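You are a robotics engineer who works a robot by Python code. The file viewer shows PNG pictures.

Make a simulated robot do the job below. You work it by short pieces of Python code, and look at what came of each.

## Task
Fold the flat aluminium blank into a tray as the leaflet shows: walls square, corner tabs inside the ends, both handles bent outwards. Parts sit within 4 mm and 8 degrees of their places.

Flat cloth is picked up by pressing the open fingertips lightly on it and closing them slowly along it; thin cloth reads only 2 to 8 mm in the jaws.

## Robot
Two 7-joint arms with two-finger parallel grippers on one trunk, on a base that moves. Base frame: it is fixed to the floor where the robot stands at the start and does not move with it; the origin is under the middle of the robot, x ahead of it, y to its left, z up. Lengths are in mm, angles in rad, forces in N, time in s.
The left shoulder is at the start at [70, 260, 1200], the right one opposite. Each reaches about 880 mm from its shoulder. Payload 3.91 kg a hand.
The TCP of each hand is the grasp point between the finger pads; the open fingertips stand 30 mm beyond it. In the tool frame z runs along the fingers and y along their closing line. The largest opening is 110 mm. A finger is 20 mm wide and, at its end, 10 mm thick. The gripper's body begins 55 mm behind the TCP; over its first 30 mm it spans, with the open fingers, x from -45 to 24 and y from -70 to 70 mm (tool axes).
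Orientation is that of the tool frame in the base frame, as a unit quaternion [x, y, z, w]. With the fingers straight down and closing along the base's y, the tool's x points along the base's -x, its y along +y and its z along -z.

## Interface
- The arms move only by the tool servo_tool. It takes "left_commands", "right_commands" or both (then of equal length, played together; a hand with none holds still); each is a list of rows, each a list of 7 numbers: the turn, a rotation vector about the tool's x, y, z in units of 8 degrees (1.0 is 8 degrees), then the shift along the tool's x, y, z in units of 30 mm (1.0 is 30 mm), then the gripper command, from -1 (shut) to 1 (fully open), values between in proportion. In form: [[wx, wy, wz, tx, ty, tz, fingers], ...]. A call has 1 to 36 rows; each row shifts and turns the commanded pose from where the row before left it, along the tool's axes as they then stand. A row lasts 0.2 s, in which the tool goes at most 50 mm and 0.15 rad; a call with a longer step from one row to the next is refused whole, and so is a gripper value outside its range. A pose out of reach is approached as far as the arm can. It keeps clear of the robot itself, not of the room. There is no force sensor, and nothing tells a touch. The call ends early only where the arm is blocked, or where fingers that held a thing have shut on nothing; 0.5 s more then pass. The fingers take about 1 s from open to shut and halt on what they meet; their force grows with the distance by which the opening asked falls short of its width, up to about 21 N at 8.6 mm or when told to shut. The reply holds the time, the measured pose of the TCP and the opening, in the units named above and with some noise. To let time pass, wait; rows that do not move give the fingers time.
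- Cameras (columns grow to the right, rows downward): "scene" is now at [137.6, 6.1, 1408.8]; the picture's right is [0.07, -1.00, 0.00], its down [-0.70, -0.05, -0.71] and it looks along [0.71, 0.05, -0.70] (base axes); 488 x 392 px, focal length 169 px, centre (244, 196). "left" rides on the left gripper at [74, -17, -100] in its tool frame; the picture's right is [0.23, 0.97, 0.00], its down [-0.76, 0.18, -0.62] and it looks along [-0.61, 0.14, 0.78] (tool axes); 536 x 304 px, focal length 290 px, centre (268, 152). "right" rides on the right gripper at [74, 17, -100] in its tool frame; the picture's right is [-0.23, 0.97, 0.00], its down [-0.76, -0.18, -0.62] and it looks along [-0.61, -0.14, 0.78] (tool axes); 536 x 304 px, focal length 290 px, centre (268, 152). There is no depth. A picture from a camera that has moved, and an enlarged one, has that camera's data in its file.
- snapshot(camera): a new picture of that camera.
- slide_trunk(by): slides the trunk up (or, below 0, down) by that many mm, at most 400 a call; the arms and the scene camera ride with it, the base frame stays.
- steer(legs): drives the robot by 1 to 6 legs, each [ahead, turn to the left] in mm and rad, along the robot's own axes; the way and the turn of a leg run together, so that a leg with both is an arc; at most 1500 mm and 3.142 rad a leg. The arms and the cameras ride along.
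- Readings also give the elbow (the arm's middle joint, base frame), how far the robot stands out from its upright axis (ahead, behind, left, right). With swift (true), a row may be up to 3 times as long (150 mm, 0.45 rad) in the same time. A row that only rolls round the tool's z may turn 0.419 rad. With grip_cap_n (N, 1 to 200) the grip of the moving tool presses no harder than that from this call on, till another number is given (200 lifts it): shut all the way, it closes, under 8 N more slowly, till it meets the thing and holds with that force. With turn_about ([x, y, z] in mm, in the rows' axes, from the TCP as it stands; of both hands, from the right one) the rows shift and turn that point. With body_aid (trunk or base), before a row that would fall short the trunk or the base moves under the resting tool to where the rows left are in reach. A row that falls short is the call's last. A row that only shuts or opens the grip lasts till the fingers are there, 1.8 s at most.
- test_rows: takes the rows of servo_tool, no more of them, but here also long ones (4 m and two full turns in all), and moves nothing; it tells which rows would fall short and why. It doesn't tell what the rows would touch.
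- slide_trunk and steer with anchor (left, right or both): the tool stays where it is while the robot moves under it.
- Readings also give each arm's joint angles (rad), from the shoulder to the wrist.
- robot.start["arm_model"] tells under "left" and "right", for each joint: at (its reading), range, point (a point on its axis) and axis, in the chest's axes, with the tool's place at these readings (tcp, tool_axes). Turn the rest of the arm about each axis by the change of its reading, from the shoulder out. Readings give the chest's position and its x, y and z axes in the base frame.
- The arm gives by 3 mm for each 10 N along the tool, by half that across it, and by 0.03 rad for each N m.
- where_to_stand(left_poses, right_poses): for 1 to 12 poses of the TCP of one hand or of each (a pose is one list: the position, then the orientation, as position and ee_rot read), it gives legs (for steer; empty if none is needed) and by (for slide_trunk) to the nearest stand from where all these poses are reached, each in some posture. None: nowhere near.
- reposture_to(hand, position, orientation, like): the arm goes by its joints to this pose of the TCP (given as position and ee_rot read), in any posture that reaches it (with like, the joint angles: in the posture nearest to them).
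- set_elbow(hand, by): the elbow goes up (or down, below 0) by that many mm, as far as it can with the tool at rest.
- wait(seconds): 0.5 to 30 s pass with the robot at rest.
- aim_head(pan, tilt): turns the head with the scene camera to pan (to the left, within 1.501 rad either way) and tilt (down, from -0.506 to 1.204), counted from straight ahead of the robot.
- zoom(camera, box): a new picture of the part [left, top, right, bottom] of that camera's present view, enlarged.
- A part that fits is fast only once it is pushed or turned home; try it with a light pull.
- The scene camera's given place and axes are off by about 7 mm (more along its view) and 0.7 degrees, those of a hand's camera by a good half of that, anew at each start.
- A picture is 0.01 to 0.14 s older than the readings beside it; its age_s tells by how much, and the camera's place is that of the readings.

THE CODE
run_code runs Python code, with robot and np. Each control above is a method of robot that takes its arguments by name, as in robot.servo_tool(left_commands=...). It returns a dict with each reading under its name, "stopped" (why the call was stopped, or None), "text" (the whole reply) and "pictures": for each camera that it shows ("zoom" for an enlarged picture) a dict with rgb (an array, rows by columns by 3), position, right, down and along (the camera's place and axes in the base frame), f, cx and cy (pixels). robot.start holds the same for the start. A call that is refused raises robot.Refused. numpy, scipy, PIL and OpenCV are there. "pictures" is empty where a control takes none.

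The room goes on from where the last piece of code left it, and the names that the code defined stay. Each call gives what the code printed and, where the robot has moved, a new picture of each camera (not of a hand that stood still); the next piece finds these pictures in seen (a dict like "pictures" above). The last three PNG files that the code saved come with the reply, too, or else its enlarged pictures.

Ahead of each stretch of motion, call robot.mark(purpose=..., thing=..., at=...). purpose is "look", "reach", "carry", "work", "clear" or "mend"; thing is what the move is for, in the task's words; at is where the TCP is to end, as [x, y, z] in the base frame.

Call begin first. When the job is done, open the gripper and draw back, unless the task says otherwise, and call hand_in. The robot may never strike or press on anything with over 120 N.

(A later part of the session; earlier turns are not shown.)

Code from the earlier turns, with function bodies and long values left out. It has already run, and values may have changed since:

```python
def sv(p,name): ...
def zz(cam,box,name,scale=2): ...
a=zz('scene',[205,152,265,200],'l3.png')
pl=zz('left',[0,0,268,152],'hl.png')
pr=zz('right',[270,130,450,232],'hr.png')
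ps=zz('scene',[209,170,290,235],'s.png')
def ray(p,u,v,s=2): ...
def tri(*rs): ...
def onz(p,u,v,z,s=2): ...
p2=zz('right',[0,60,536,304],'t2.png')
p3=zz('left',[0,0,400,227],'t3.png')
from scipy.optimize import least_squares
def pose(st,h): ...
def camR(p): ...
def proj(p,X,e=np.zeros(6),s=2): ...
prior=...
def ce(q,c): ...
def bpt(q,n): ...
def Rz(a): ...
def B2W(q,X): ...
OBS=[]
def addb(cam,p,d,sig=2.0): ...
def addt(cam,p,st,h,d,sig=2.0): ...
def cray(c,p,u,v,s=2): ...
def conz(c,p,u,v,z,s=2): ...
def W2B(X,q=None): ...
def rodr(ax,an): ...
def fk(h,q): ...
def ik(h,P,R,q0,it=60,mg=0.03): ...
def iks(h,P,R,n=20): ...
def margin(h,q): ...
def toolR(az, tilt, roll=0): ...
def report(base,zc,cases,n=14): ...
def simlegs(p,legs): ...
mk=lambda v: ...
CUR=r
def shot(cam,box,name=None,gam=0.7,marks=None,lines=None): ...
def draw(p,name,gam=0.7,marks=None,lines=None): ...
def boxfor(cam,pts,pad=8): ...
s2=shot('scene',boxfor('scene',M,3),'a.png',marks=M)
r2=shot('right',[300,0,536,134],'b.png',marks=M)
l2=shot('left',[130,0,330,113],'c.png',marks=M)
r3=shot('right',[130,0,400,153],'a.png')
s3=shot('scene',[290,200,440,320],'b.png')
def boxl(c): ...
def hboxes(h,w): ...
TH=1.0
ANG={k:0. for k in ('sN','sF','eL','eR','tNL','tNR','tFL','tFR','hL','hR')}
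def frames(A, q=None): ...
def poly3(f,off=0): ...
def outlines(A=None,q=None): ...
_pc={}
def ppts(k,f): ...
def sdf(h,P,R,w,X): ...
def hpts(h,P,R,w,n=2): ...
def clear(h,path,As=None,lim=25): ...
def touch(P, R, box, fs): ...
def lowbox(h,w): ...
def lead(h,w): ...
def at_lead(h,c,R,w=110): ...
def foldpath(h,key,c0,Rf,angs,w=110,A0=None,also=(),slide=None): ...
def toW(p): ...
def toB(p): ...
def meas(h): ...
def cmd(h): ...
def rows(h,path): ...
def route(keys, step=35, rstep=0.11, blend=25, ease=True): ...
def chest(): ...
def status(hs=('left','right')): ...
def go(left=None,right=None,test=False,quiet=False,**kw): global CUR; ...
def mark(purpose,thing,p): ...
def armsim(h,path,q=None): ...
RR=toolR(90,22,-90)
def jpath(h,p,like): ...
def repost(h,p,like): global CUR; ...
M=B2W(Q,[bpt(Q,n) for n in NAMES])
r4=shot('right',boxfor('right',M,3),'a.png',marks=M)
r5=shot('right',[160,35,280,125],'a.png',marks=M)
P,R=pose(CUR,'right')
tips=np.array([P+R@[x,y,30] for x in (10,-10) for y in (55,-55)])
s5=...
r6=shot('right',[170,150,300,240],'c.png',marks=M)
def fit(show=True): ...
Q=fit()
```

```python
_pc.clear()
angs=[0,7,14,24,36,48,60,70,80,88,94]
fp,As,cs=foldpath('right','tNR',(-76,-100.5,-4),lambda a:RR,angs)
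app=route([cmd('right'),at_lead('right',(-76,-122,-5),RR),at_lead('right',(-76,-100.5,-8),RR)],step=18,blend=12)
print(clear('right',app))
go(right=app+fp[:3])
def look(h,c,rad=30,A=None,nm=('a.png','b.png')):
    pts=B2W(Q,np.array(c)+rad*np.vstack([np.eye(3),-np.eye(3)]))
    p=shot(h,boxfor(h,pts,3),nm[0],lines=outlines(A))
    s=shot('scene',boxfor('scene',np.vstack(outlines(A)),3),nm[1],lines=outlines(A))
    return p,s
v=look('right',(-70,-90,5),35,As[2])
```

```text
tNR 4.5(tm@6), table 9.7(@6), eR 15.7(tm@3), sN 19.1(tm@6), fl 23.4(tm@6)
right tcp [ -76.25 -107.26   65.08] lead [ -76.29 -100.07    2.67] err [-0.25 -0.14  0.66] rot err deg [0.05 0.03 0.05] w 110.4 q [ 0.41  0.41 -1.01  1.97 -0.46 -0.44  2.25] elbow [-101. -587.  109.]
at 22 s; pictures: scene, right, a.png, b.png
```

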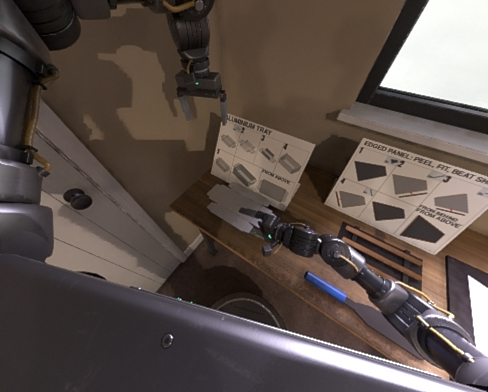

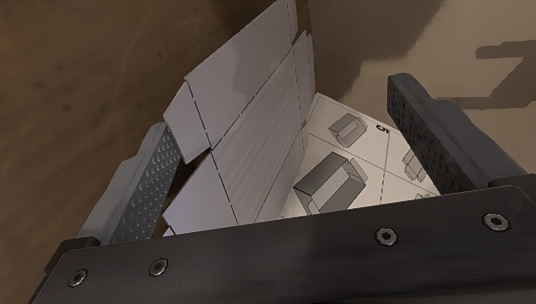

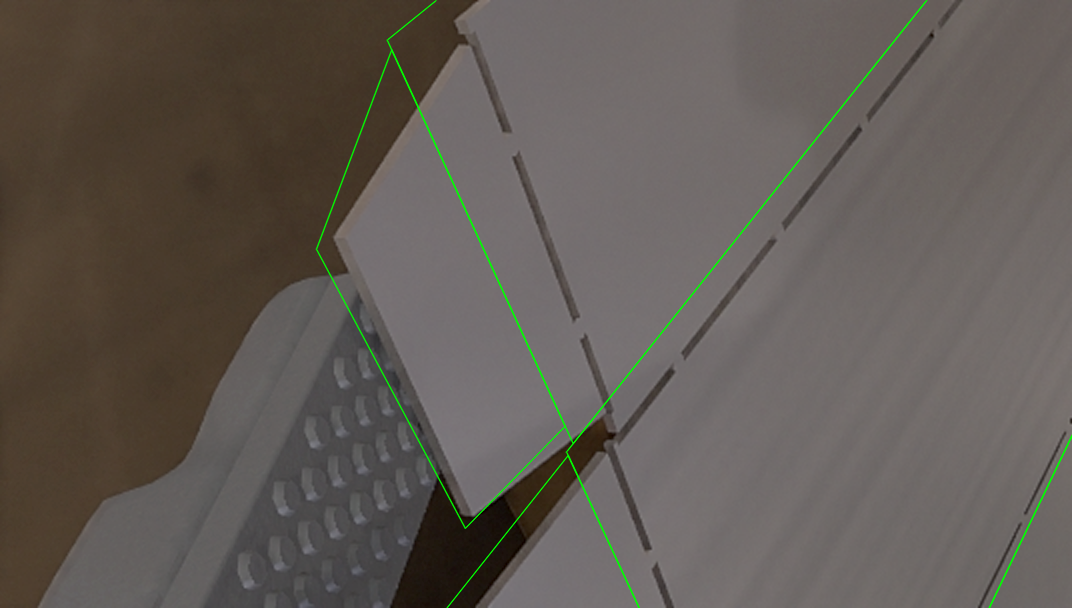

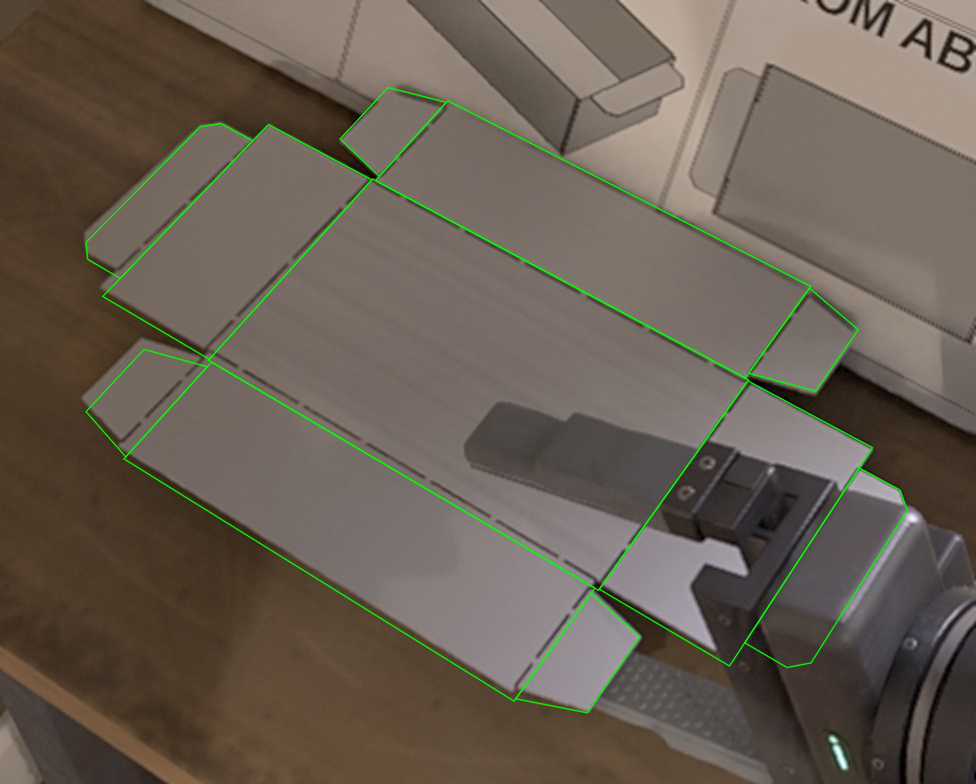

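```python
def hh(pl_,pr_):
    best=(1e9,)
    n=max(len(pl_),len(pr_))
    for i in range(n):
        a_=pl_[min(i,len(pl_)-1)]; b_=pr_[min(i,len(pr_)-1)]
        d1=sdf('left',*a_,hpts('right',*b_,n=6)); d2=sdf('right',*b_,hpts('left',*a_,n=6)); d=min(d1[0],d2[0])
        if d<best[0]: best=(round(d,1),'L:'+d1[1],'R:'+d2[1],i)
    return best
def holdpose(xy,R,w,z=0,F=0):
    # lowest fingertip edge over xy at height z; F: wanted downward force
    c=np.array([10*(-np.sign(R[2,0]) if abs(R[2,0])>1e-3 else 0),0,30.]); P=np.array([xy[0],xy[1],z])-R@c
    return (P+R@(np.array([.16,.16,.3])*(R.T@[0,0,-F])),R,w)
def posts(h,p,n=20):
    cc,Rc=chest(); P,R,_=toW(p); S_=iks(h,Rc.T@(P-cc),Rc.T@R,n)
    for q in sorted(S_,key=lambda q:q[2]): pp=W2B(fk(h,q)[2]@Rc.T+cc); print('   ',q,pp[3].round(),pp[4].round())
RH=toolR(-90,60,180); HL=holdpose((0,-40),RH,50)
posts('left',HL); print(clear('left',[HL],lim=60)); print(hh([HL],fp))
fp2,As2,cs=foldpath('right','tFR',(75,-100.5,-4),lambda a:RR,angs); print(clear('right',fp2,As2),hh([HL],fp2))
print(clear('right',[at_lead('right',(75,-122,-5),RR),at_lead('right',(75,-100,-7),RR)]))
preL=holdpose((0,-15),RH,110,z=75)
qL,path,el=jpath('left',preL,[1.3,0.6,-1.7,1.6,-0.9,0.5,0.8]); print(qL,np.c_[np.array([p[0] for p in path]),el[:,3],el[:,4]].round(),clear('left',path,lim=100),hh(path,[cmd('right')]))
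```

```text
[ 1.64  0.29 -2.42  1.54 -0.3   0.39  1.01] [-158.  178.  433.] [-25.  83. 265.]
    [ 1.55  0.37 -2.19  1.53 -0.54  0.36  0.88] [-173.  197.  404.] [-21.  83. 267.]
    [ 1.48  0.4  -2.04  1.51 -0.69  0.32  0.81] [-182.  205.  382.] [-18.  83. 268.]
    [ 1.3   0.44 -1.68  1.46 -1.01  0.2   0.64] [-199.  210.  331.] [ -9.  88. 268.]
    [ 1.21  0.44 -1.49  1.42 -1.15  0.13  0.57] [-207.  206.  305.] [ -5.  93. 266.]
    [ 1.15  0.43 -1.39  1.4  -1.23  0.08  0.53] [-210.  201.  290.] [ -3.  96. 265.]
    [ 1.13  0.43 -1.35  1.4  -1.26  0.06  0.52] [-211.  200.  285.] [ -2.  97. 265.]
    [ 1.03  0.39 -1.13  1.35 -1.42 -0.06  0.45] [-217.  186.  257.] [  2. 104. 260.]
fl 0.8(tp@0), sN 15.8(tm@0), sF 15.8(tp@0), table 27.0(@0), eR 29.0(tm@0), tNR 33.2(tm@0), tFR 33.2(tp@0), eL 57.7(cam@0)
(np.float64(20.9), 'L:body', 'R:tp', 10)
tFR 0.5(tm@0), sF 8.3(tm@10), leaf 12.3(tm@0), table 14.1(@0), eR 14.7(tm@1), fl 16.3(tm@10), hR 24.8(fm@0) (np.float64(20.5), 'L:body', 'R:tp', 10)
tFR 3.4(tm@1), leaf 10.6(tm@1), table 10.7(@1), eR 14.7(tm@1), sF 18.2(tm@1), fl 22.1(tm@1), hR 24.8(fm@1)
[ 1.49  0.51 -1.75  1.58 -1.    0.32  0.75] [[  34.  143.  351. -210.  172.  609.   15.  105.  606.]
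 [  36.  135.  328. -205.  179.  594.   18.  107.  585.]
 [  38.  126.  306. -201.  184.  579.   20.  108.  564.]
 [  38.  117.  284. -198.  190.  564.   21.  109.  543.]
 [  38.  107.  263. -195.  195.  549.   21.  110.  523.]
 [  37.   97.  243. -193.  200.  534.   21.  110.  503.]
 [  35.   86.  224. -192.  205.  518.   19.  110.  484.]
 [  33.   75.  206. -191.  210.  503.   17.  111.  465.]
 [  29.   64.  188. -192.  214.  487.   14.  111.  446.]
 [  26.   52.  172. -192.  218.  472.   11.  110.  428.]
 [  21.   40.  157. -194.  222.  457.    7.  110.  410.]
 [  17.   28.  142. -196.  225.  441.    2.  110.  392.]
 [  11.   15.  129. -199.  228.  426.   -4.  109.  375.]
 [   6.    3.  117. -202.  231.  411.  -10.  108.  359.]
 [  -0.   -9.  106. -207.  234.  396.  -17.  107.  343.]] leaf 72.9(tp@13), sN 75.5(tm@14), sF 75.5(tp@14), fl 75.6(tm@14), tNR 99.4(tm@14), tFR 99.4(tp@14) (np.float64(32.4), 'L:tm', 'R:tp', 14)
at 22 s; pictures: none, as the robot has not moved
```

```python
HXY=(0,-35)
pa=route([cmd('left'),holdpose((0,-5),RH,50,z=75),holdpose(HXY,RH,50,z=10)],step=35)
print(clear('left',pa,lim=60),hh(pa,[cmd('right')]))
t=robot.test_rows(left_commands=rows('left',pa))['text']; print(t)
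if 'fall short' not in t or 'no row' in t.lower():
    mark('reach','floor of the blank, to hold it down',holdpose(HXY,RH,50))
    go(left=pa)
    l3=shot('left',[0,0,536,304],'a.png',lines=outlines())
```

```text
fl 10.6(tm@26), sN 18.9(tm@26), sF 18.9(tp@26), table 37.0(@26), eR 38.1(tm@26), tNR 41.1(tm@26), tFR 41.1(tp@26) (np.float64(36.5), 'L:rail', 'R:tp', 26)
every row is in reach
left tcp [  0.27 -28.68  40.98] lead [ 25.35 -43.6   14.98] err [ 0.27 -0.02  0.  ] rot err deg [0.06 0.01 0.13] w 50.1 q [ 1.56  0.39 -2.16  1.55 -0.58  0.35  0.88] elbow [-176.  202.  409.]
at 27 s; pictures: scene, left, a.png
```

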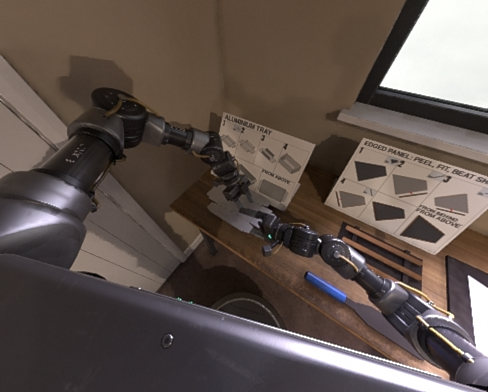

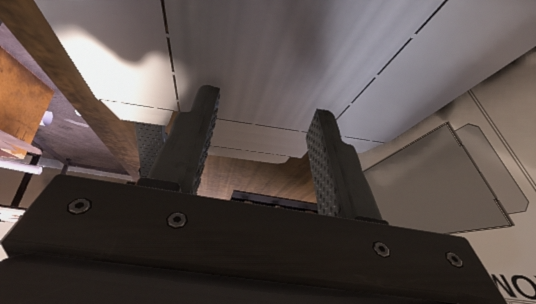

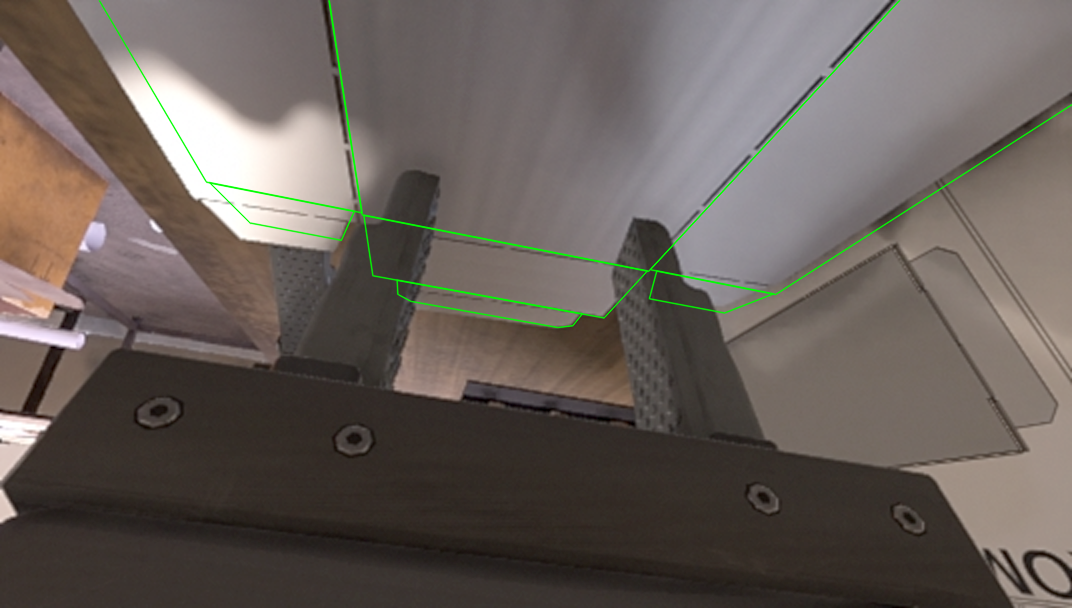

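```python
pp_=[holdpose(HXY,RH,50,z=5),holdpose(HXY,RH,50,z=2),holdpose(HXY,RH,50,z=-0.5),holdpose(HXY,RH,50,z=-1,F=10),holdpose(HXY,RH,50,z=-1,F=20),holdpose(HXY,RH,50,z=-1,F=28)]
mark('work','hold the blank down on its block',pp_[-1])
go(left=pp_); status(('right',))
l3=shot('left',[60,40,420,244],'a.png',lines=outlines(As[2]),gam=1)
v=look('right',(-70,-90,5),35,As[2],nm=('b.png','c.png'))
m=meas('left'); print(m[0]+m[1]@[10,0,30])
```

```text
left tcp [  0.83 -29.33  30.58] lead [ 26.2  -44.2    4.59] err [0.83 1.03 8.02] rot err deg [ 0.14 -0.06  0.15] w 50.6 q [ 1.53  0.38 -2.16  1.52 -0.57  0.35  0.86] elbow [-175.  199.  401.]
right tcp [ -76.12 -107.55   63.78] lead [ -75.83 -100.17    1.39] err [-0.12 -0.43 -0.64] rot err deg [ 0.22 -0.28  0.11] w 110.4 q [ 0.41  0.41 -1.01  1.96 -0.46 -0.43  2.25] elbow [-101. -587.  109.]
[  0.88 -35.6   -0.41]
at 29 s; pictures: scene, left, a.png, b.png, c.png
```

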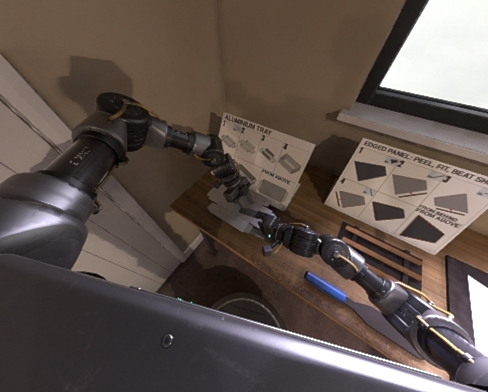

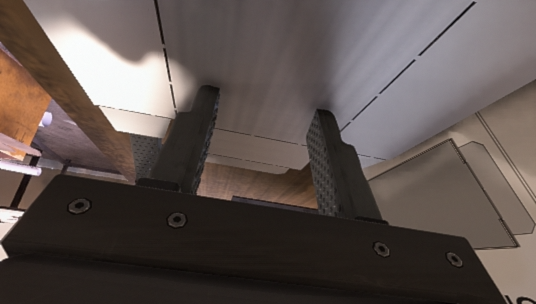

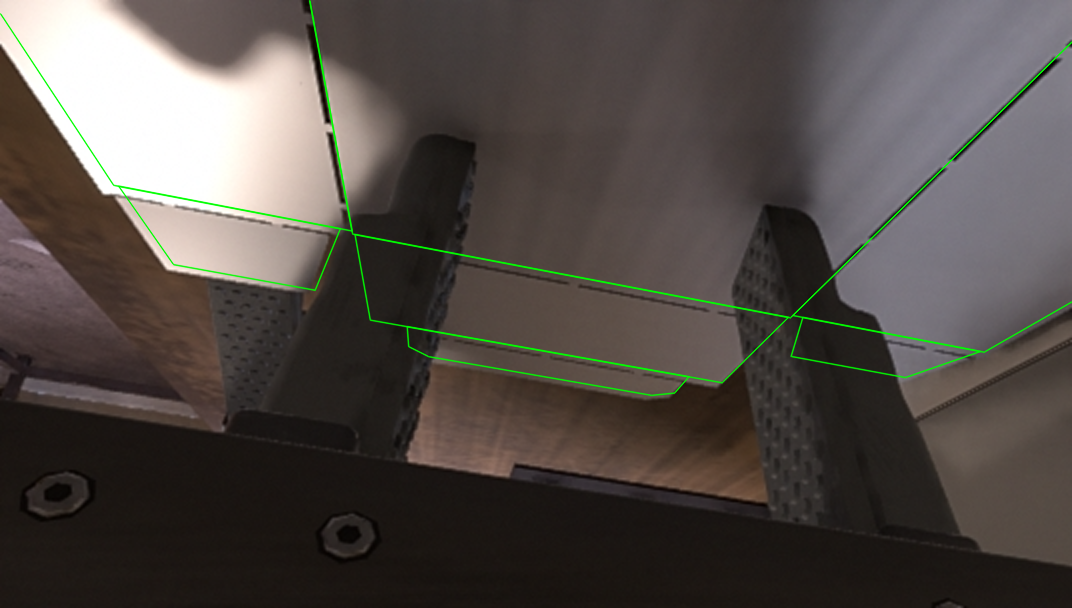

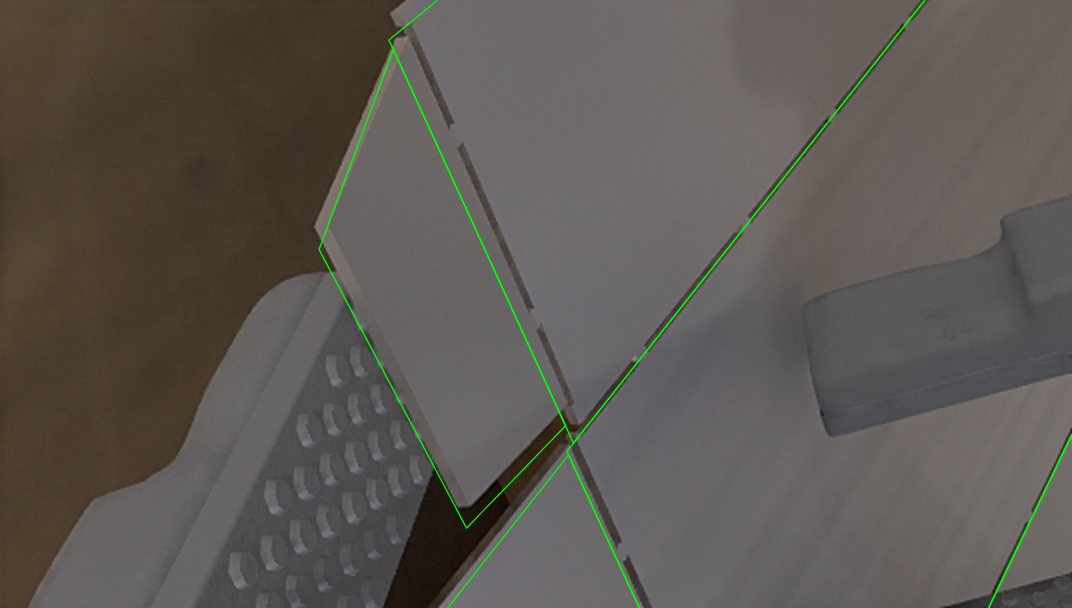

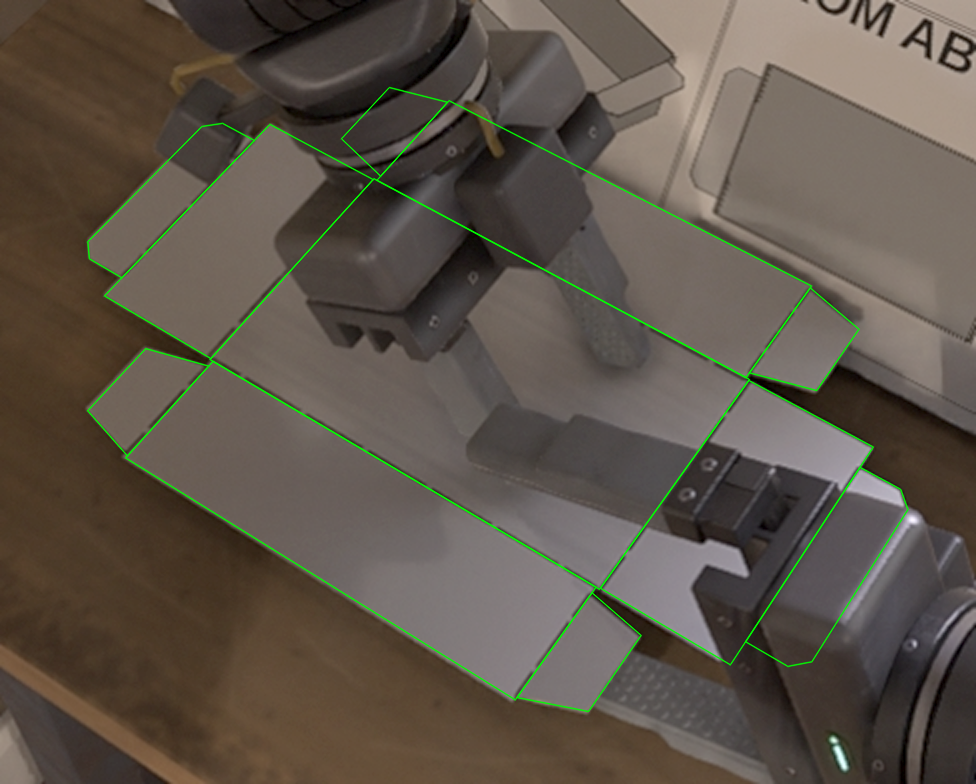

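```python
mark('work','fold the near right corner tab up',fp[-1])
go(right=fp[3:]); status(('left',))
ANG['tNR']=90
l3=shot('left',[60,40,240,142],'a.png',lines=outlines(),gam=1)
v=look('right',(-70,-85,10),35,nm=('b.png','c.png'))
```

```text
right tcp [-76.95 -91.45  79.88] lead [-76.81 -84.43  17.45] err [-0.95 -1.97  1.13] rot err deg [-0.1  -0.14  0.08] w 110.4 q [ 0.45  0.37 -1.01  1.97 -0.5  -0.48  2.29] elbow [ -90. -567.  113.]
left tcp [  0.84 -29.43  30.58] lead [ 26.19 -44.3    4.57] err [0.84 0.93 8.02] rot err deg [ 0.3  -0.1  -0.01] w 50.6 q [ 1.53  0.38 -2.16  1.52 -0.58  0.35  0.86] elbow [-174.  200.  395.]
at 31 s; pictures: scene, right, a.png, b.png, c.png
```

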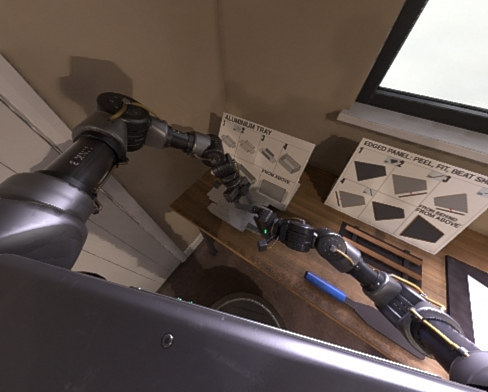

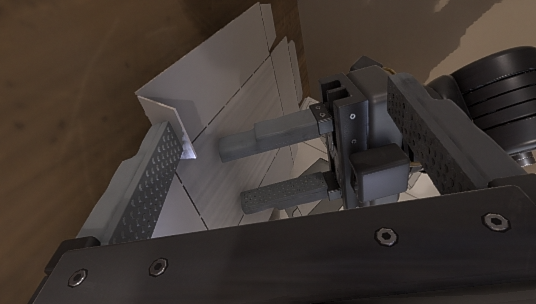

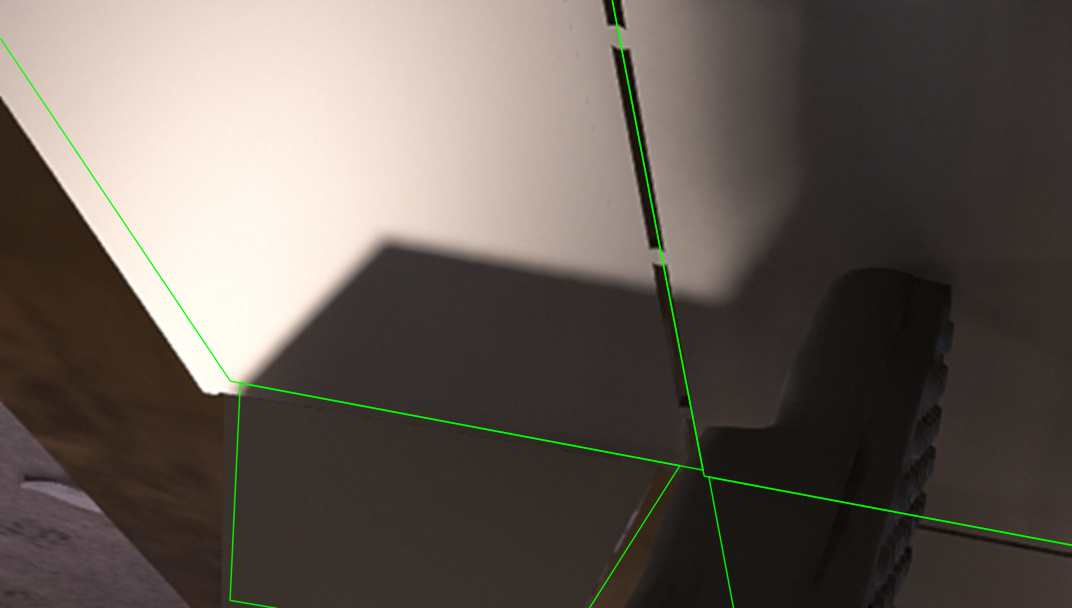

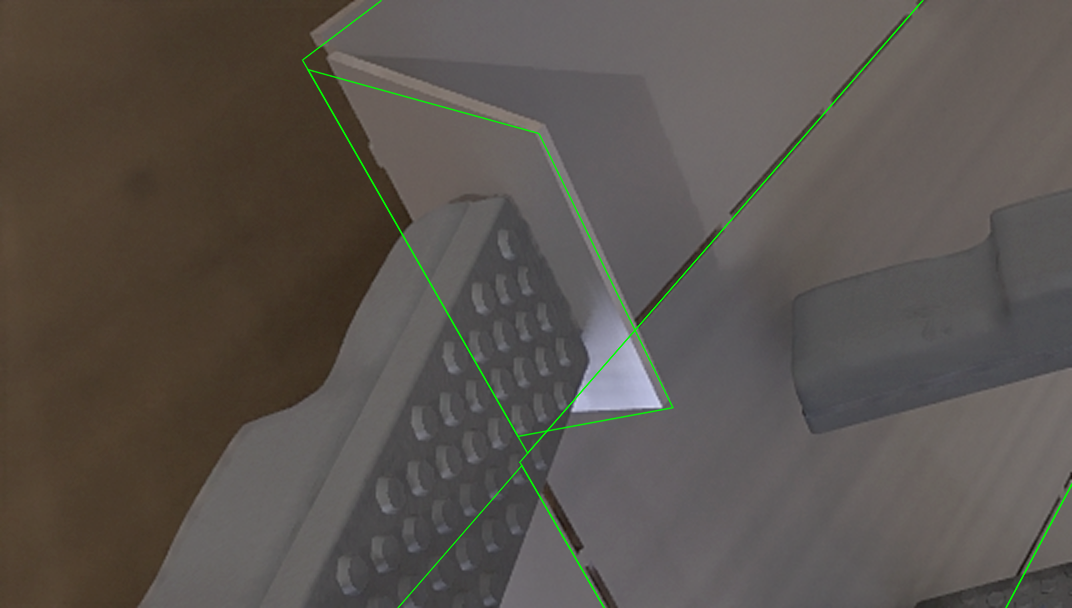

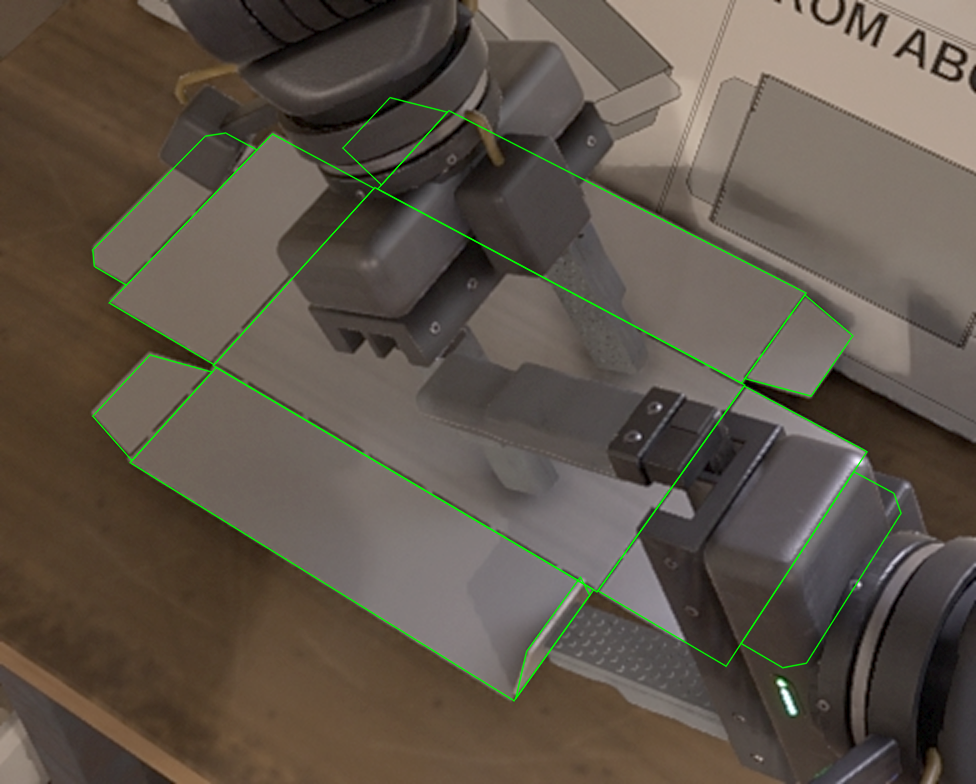

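```python
print([W2B(conz('right',r5,*uv,Q['cz'])) for uv in ((322,46),(457,401),(321,28),(458,434))])
def sfit(obs,free,pose_sd=(2,2,0.5,0.02),apply=False,sig=2.0,nsd=(.5,.002)):
    # obs: (pic, panel, vertex or (v0,v1) for a point on that edge, (u,v))
    pics=list({id(o[0]):o[0] for o in obs}.values()); gk=list({(p['cam'],)+tuple(np.round(p['position'])):0 for p in pics}); pk=('cx','cy','cz','yaw')
    def un(z):
        q=dict(Q); A=dict(ANG)
        for i,k in enumerate(pk): q[k]+=z[i]*pose_sd[i]
        for i,k in enumerate(free): A[k]+=z[4+i]*20
        return q,A,z[4+len(free):].reshape(-1,6)*np.repeat(nsd,3)
    def res(z):
        q,A,G=un(z); F=frames(A,q); out=[z]
        for p,k,vi,uv in obs:
            U=proj(p,B2W(q,poly3(F[k])),ce(Q,p['cam'])+G[gk.index((p['cam'],)+tuple(np.round(p['position'])))])
            if isinstance(vi,tuple):
                d=U[vi[1]]-U[vi[0]]; d/=np.linalg.norm(d); e=np.array(uv)-U[vi[0]]; out.append([(d[0]*e[1]-d[1]*e[0])/sig])
            else: out.append((U[vi]-uv)/sig)
        return np.concatenate(out)
    o=least_squares(res,np.zeros(4+len(free)+6*len(gk))); q,A,G=un(o.x); C=np.linalg.inv(o.jac.T@o.jac)
    print('shift',W2B([q['cx'],q['cy'],q['cz']]),'yaw deg %.2f'%np.degrees(q['yaw']-Q['yaw']),{k:'%.1f±%.1f'%(A[k],20*np.sqrt(C[4+i,4+i])) for i,k in enumerate(free)},'res',o.fun[len(o.x):].round(1))
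    if apply: Q.update(q); ANG.update(A)
    return q,A
Q0=dict(Q)
_=sfit([(v[0],'tNR',2,(541,128)),(v[0],'tNR',3,(667,406)),(v[0],'sN',3,(316,37)),(v[0],'sN',(0,1),(868,55)),(v[0],'sN',(0,1),(680,271)),(v[0],'eR',(0,1),(598,590)),(v[1],'fl',3,(214,362)),(v[1],'fl',1,(744,383)),(v[1],'sN',2,(130,457))],['tNR','sN'])
```

```text
[array([-97.77, -83.37,   0.  ]), array([-53.89, -83.97,   0.  ]), array([-99.39, -82.43,   0.  ]), array([-50.47, -86.07,   0.  ])]
shift [-0.52  0.47  0.04] yaw deg -0.53 {'tNR': '85.8±0.6', 'sN': '1.5±0.3'} res [ 0.1  0.1  0.2  0.2 -0.4  0.5 -0.8  1.3  0.8 -0.2 -0.2  0.5  0.9 -0.5 -0.4]
at 31 s; pictures: none, as the robot has not moved
```

```python
Q.update(_[0]); Q['cz']=Q0['cz']
def sh(p,d,w=None): return (p[0]+np.array(d,float),p[1],p[2] if w is None else w)
c0=cmd('right')
go(right=[sh(c0,(0,1.3,0)),sh(c0,(0,2.5,0))])
va=look('right',(-70,-85,10),35,nm=('a.png',None))
mark('clear','near right corner tab',sh(c0,(0,-12,2)))
go(right=[sh(c0,(0,-3,0)),sh(c0,(2,-12,2))])
v=look('right',(-70,-85,10),35,nm=('b.png','c.png'))
```

```text
right tcp [-74.66 -89.82  78.38] lead [-74.58 -82.8   15.95] err [-0.02 -1.67 -0.37] rot err deg [-0.1  -0.14  0.08] w 110.4 q [ 0.45  0.37 -1.01  1.96 -0.49 -0.49  2.29] elbow [ -83. -569.  112.]
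right tcp [ -72.4  -102.76   80.98] lead [-72.41 -95.39  18.59] err [ 0.24 -0.11  0.23] rot err deg [ 0.21 -0.05 -0.02] w 110.4 q [ 0.45  0.4  -1.    1.98 -0.5  -0.47  2.3 ] elbow [ -84. -581.  112.]
at 33 s; pictures: scene, right, a.png, b.png, c.png
```

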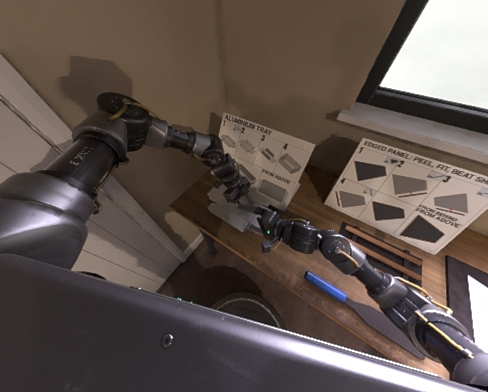

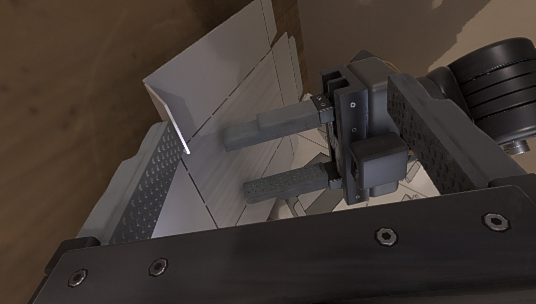

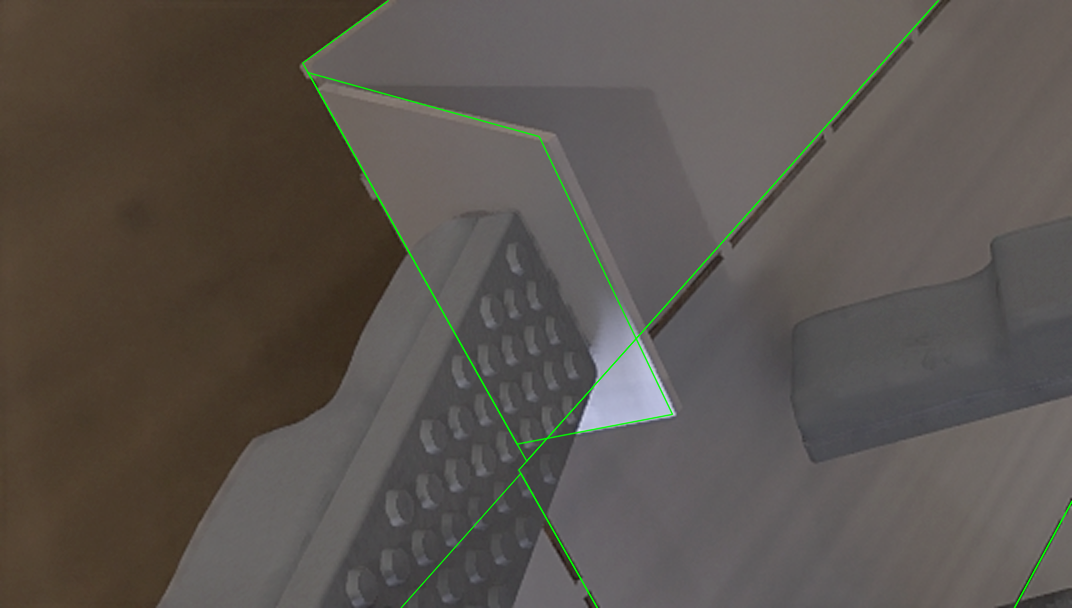

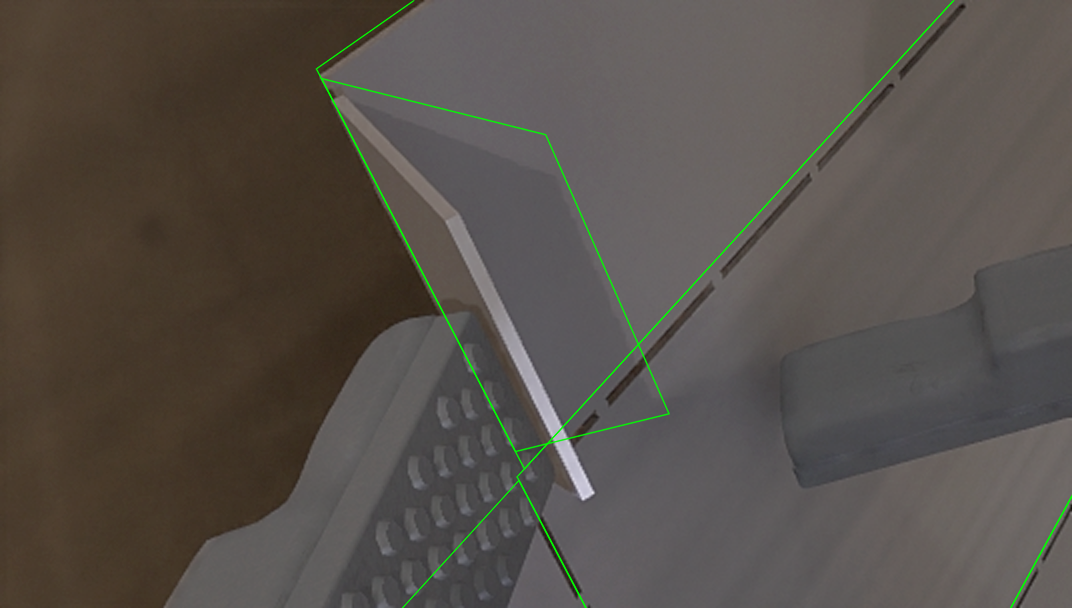

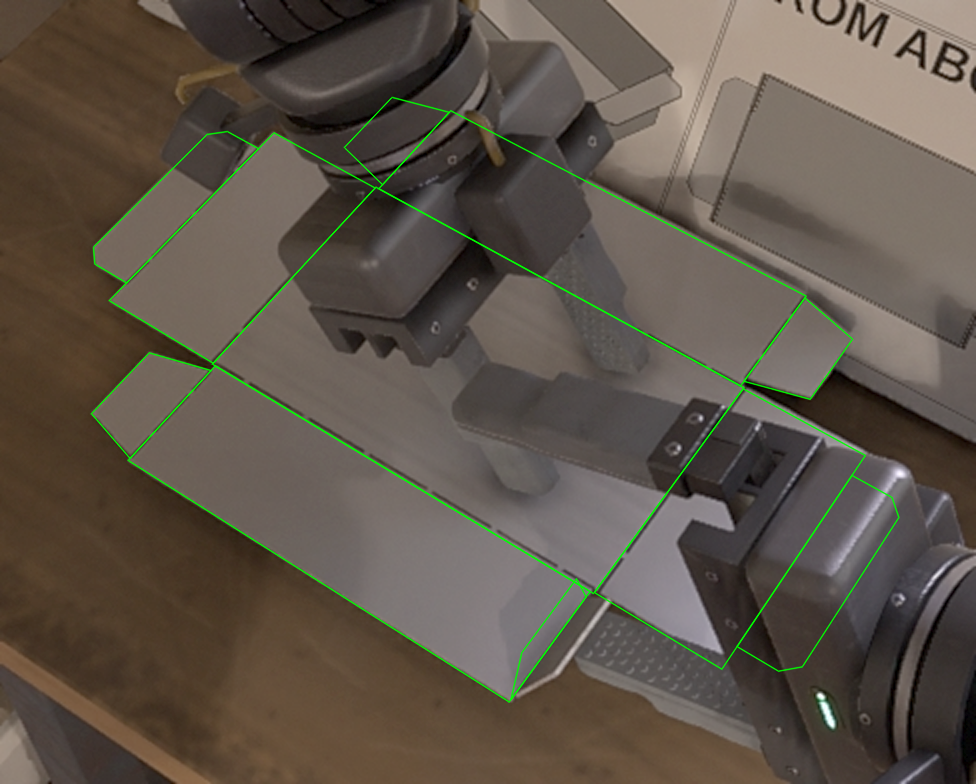

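```python
_=sfit([(va[0],'tNR',2,(552,137)),(va[0],'tNR',3,(679,414)),(va[0],'sN',3,(306,68)),(va[0],'sN',(0,1),(872,85)),(va[0],'sN',(0,1),(686,296)),(va[0],'eR',(0,1),(563,553))],['tNR','sN'])
_=sfit([(v[0],'tNR',2,(453,217)),(v[0],'tNR',3,(588,497)),(v[0],'sN',3,(324,78)),(v[0],'sN',(0,1),(855,127)),(v[0],'sN',(0,1),(660,347)),(v[0],'eR',(0,1),(562,565)),(v[1],'fl',3,(214,363)),(v[1],'fl',1,(744,384)),(v[1],'sN',2,(130,460)),(v[1],'tNR',2,(556,675)),(v[1],'tNR',3,(610,601))],['tNR','sN'])
shot('right',[140,95,230,146],'a.png',gam=.6);shot('scene',[225,205,265,237],'b.png',gam=.6);
```

```text
shift [ 0.9  -0.83  0.13] yaw deg -0.38 {'tNR': '92.7±0.6', 'sN': '0.1±0.3'} res [-0.6 -0.2  0.7  0.2  0.5  0.4 -0.3  1.2 -0.2]
shift [ 0.68 -0.97  0.51] yaw deg -0.08 {'tNR': '60.4±0.4', 'sN': '0.2±0.3'} res [-1.  -0.6  0.9  0.8  0.8  1.5  0.3  2.3  0.7  0.1 -0.   1.   1.3  0.  -0.4 -0.5 -0.2 -0.5 -0.5]
at 33 s; pictures: a.png, b.png
```

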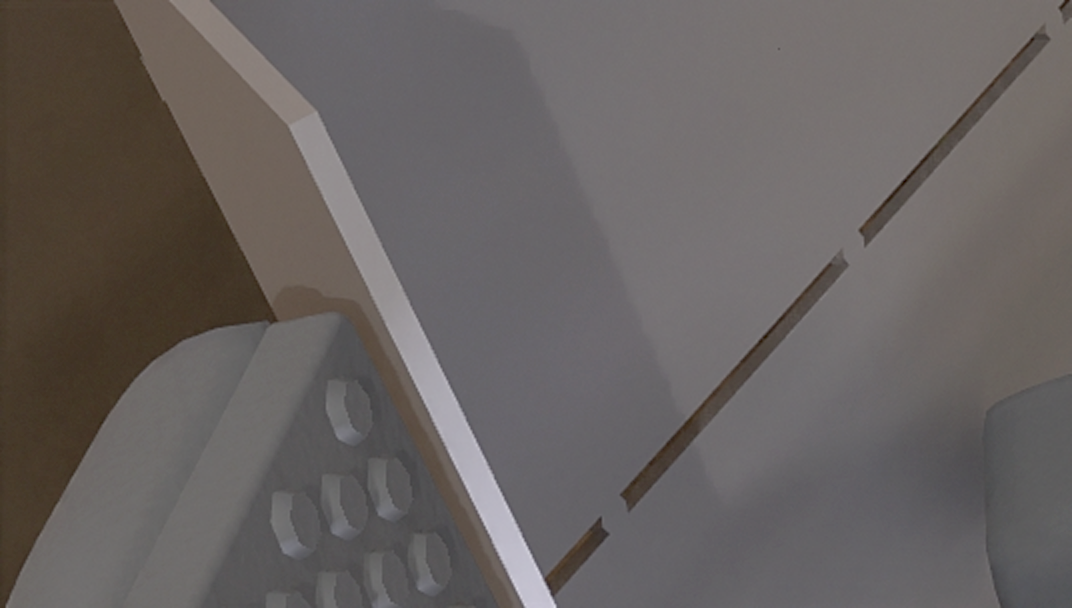

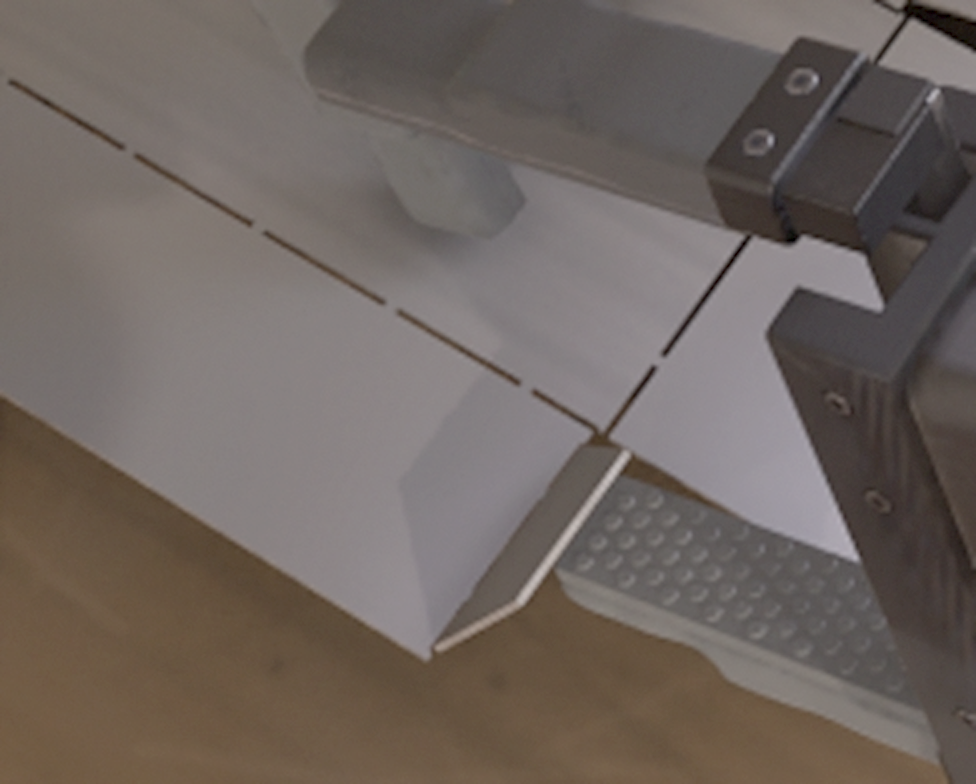

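```python
Q.update(_[0]); Q['cz']=Q0['cz']
def arcpose(h,key,an,r,s,R,extra=0,w=110,A0=None):
    A=dict(A0 or ANG); A[key]=an; f=frames(A)[key]
    return at_lead(h,f[0]+s*f[1]+r*f[2]+(extra-TH/2)*f[3],R,w),A
tiltT=lambda an: float(np.interp(an,[50,124],[22,36]))
seq=[(70,20,0),(82,19,0.5),(94,18.5,1),(105,18,1.5),(114,18,1.8),(121,18,1.8),(124,18,1.8)]
o=[arcpose('right','tNR',an,r,25.5,toolR(90,tiltT(an),-90),e) for an,r,e in seq]; fp=[x[0] for x in o]; As=[x[1] for x in o]
print(clear('right',fp,As),hh([meas('left')],fp))
mark('work','overbend the near right corner tab against spring-back',fp[-1])
go(right=fp)
va=look('right',(-70,-80,10),35,As[-1],nm=('a.png',None))
Rl=fp[-1][1]
back=[arcpose('right','tNR',an,r,25.5,Rl,e)[0] for an,r,e in ((110,18,0),(92,19,0),(85,22,-6))]
mark('clear','near right corner tab',back[-1]); go(right=back)
v=look('right',(-70,-85,10),35,nm=('b.png','c.png'))
```

```text
tNR -1.2(tm@6), sN 6.1(tm@6), fl 16.7(tm@6), eR 18.3(tm@4) (np.float64(10.0), 'L:body', 'R:tp', 6)
right tcp [-76.49 -63.54  77.48] lead [-76.54 -72.05  15.24] err [-0.22  0.22  1.66] rot err deg [-0.31  0.03 -0.12] w 110.4 q [ 0.65  0.26 -1.08  1.91 -0.78 -0.71  2.62] elbow [ -40. -504.  144.]
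right tcp [-76.23 -82.22  83.38] lead [-76.22 -90.45  21.1 ] err [0.04 1.08 0.4 ] rot err deg [-0.05 -0.01 -0.02] w 110.4 q [ 0.65  0.3  -1.06  1.98 -0.81 -0.71  2.66] elbow [ -37. -521.  143.]
at 36 s; pictures: scene, right, a.png, b.png, c.png
```

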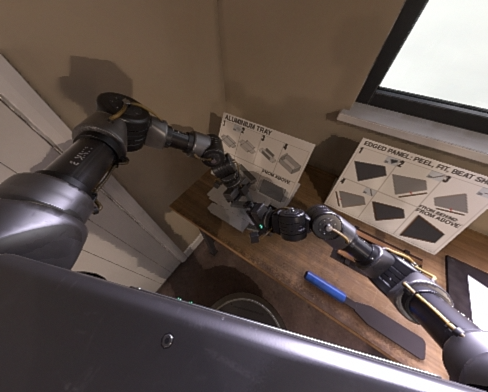

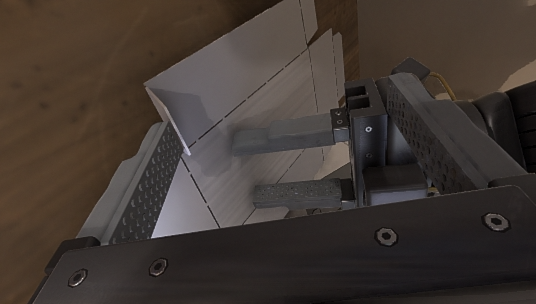

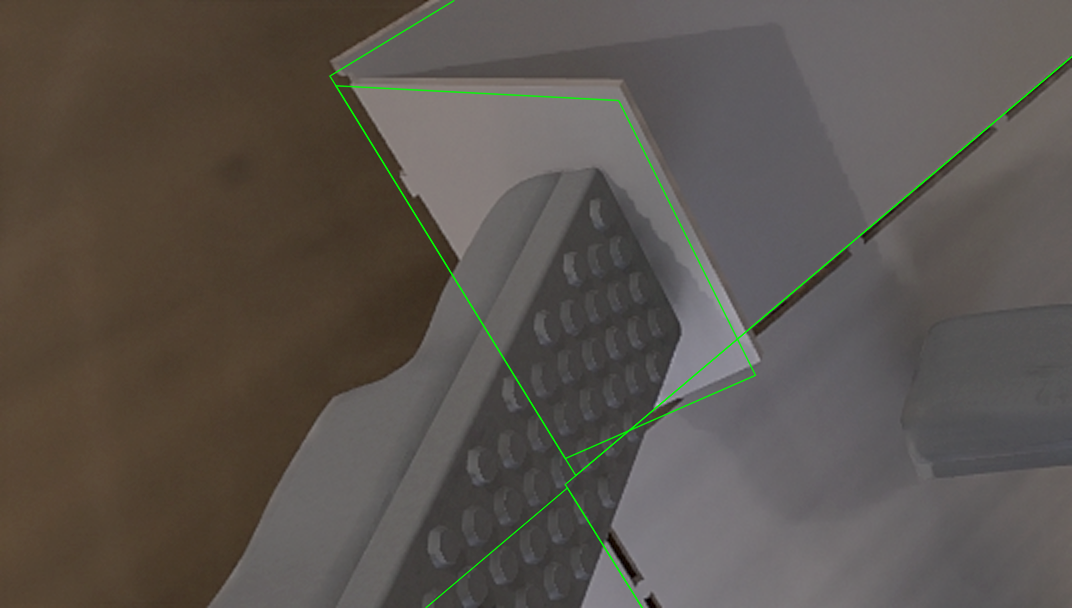

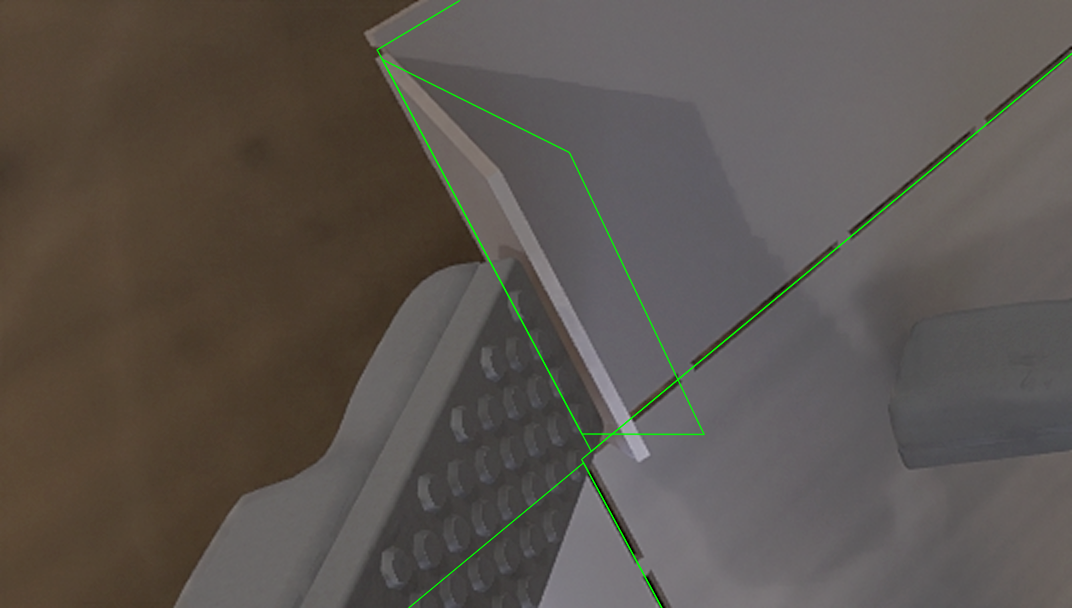

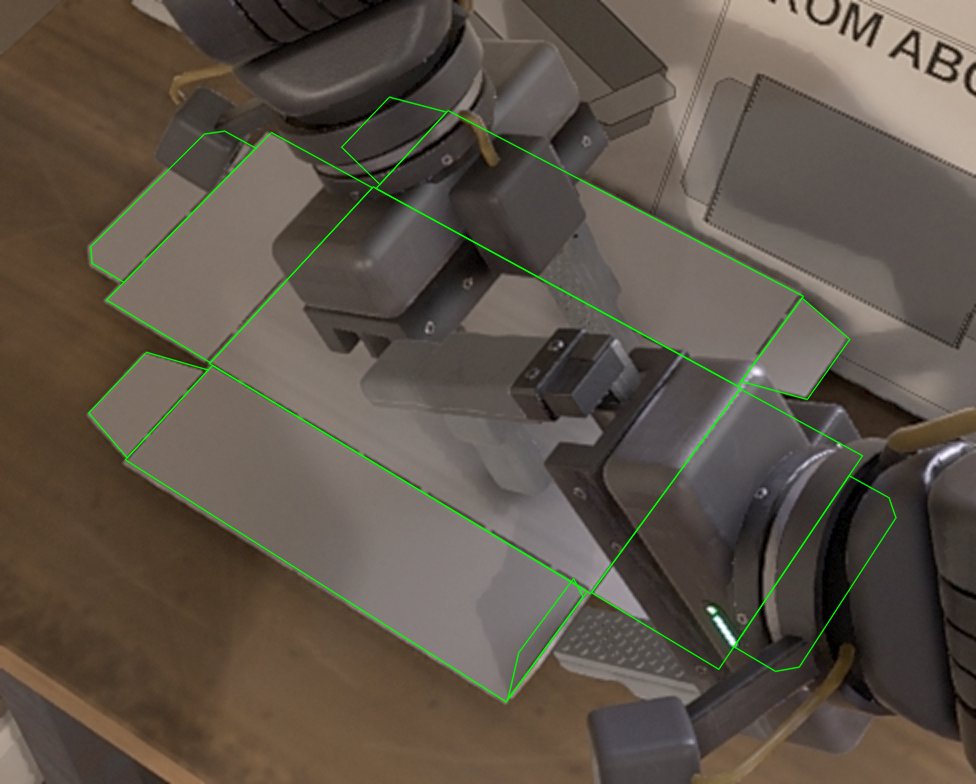

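```python
def ledge(p):
    # camera-relative finger: tool pose from the picture's camera pose
    return None
qa,Aa=sfit([(va[0],'tNR',2,(620,84)),(va[0],'tNR',3,(757,361)),(va[0],'sN',3,(334,64)),(va[0],'sN',(0,1),(930,185)),(va[0],'sN',(0,1),(800,296)),(va[0],'eR',(0,1),(623,556))],['tNR','sN'])
qb,Ab=sfit([(v[0],'tNR',2,(494,172)),(v[0],'tNR',3,(644,459)),(v[0],'sN',3,(368,36)),(v[0],'sN',(0,1),(910,184)),(v[0],'sN',(0,1),(762,307)),(v[0],'eR',(0,1),(614,514))],['tNR','sN'])
P,R=pose(CUR,'right'); f=frames(Ab,qb)['tNR']; x=W2B(P+R@lead('right',110.4),qb); print('lead in tab frame',np.array(f[1:4])@(x-f[0]))
Rct=R.T@camR(v[0]); pct=R.T@(v[0]['position']-P); Ra=camR(va[0])@Rct.T; Pa=va[0]['position']-Ra@pct
f=frames(Aa,qa)['tNR']; x=W2B(Pa+Ra@lead('right',110.4),qa); print('loaded: lead in tab frame',np.array(f[1:4])@(x-f[0]))
shot('right',[135,95,225,156],'a.png',gam=.6);shot('scene',[225,205,265,237],'b.png',gam=.6);shot('left',[80,95,200,175],'c.png',gam=.5);
```

```text
shift [1.07 0.43 0.04] yaw deg -0.70 {'tNR': '124.0±0.8', 'sN': '-2.7±0.4'} res [-1.1 -0.7  1.6  0.7  0.9  0.5 -0.   1.3 -0.9]
shift [-0.52 -0.2   0.16] yaw deg -0.32 {'tNR': '73.9±0.5', 'sN': '-1.7±0.3'} res [-0.3 -0.6  0.3  0.4  0.6  0.7 -0.   0.9 -0.2]
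lead in tab frame [23.79 23.42 -1.27]
loaded: lead in tab frame [24.72 18.99 -0.57]
at 36 s; pictures: a.png, b.png, c.png
```

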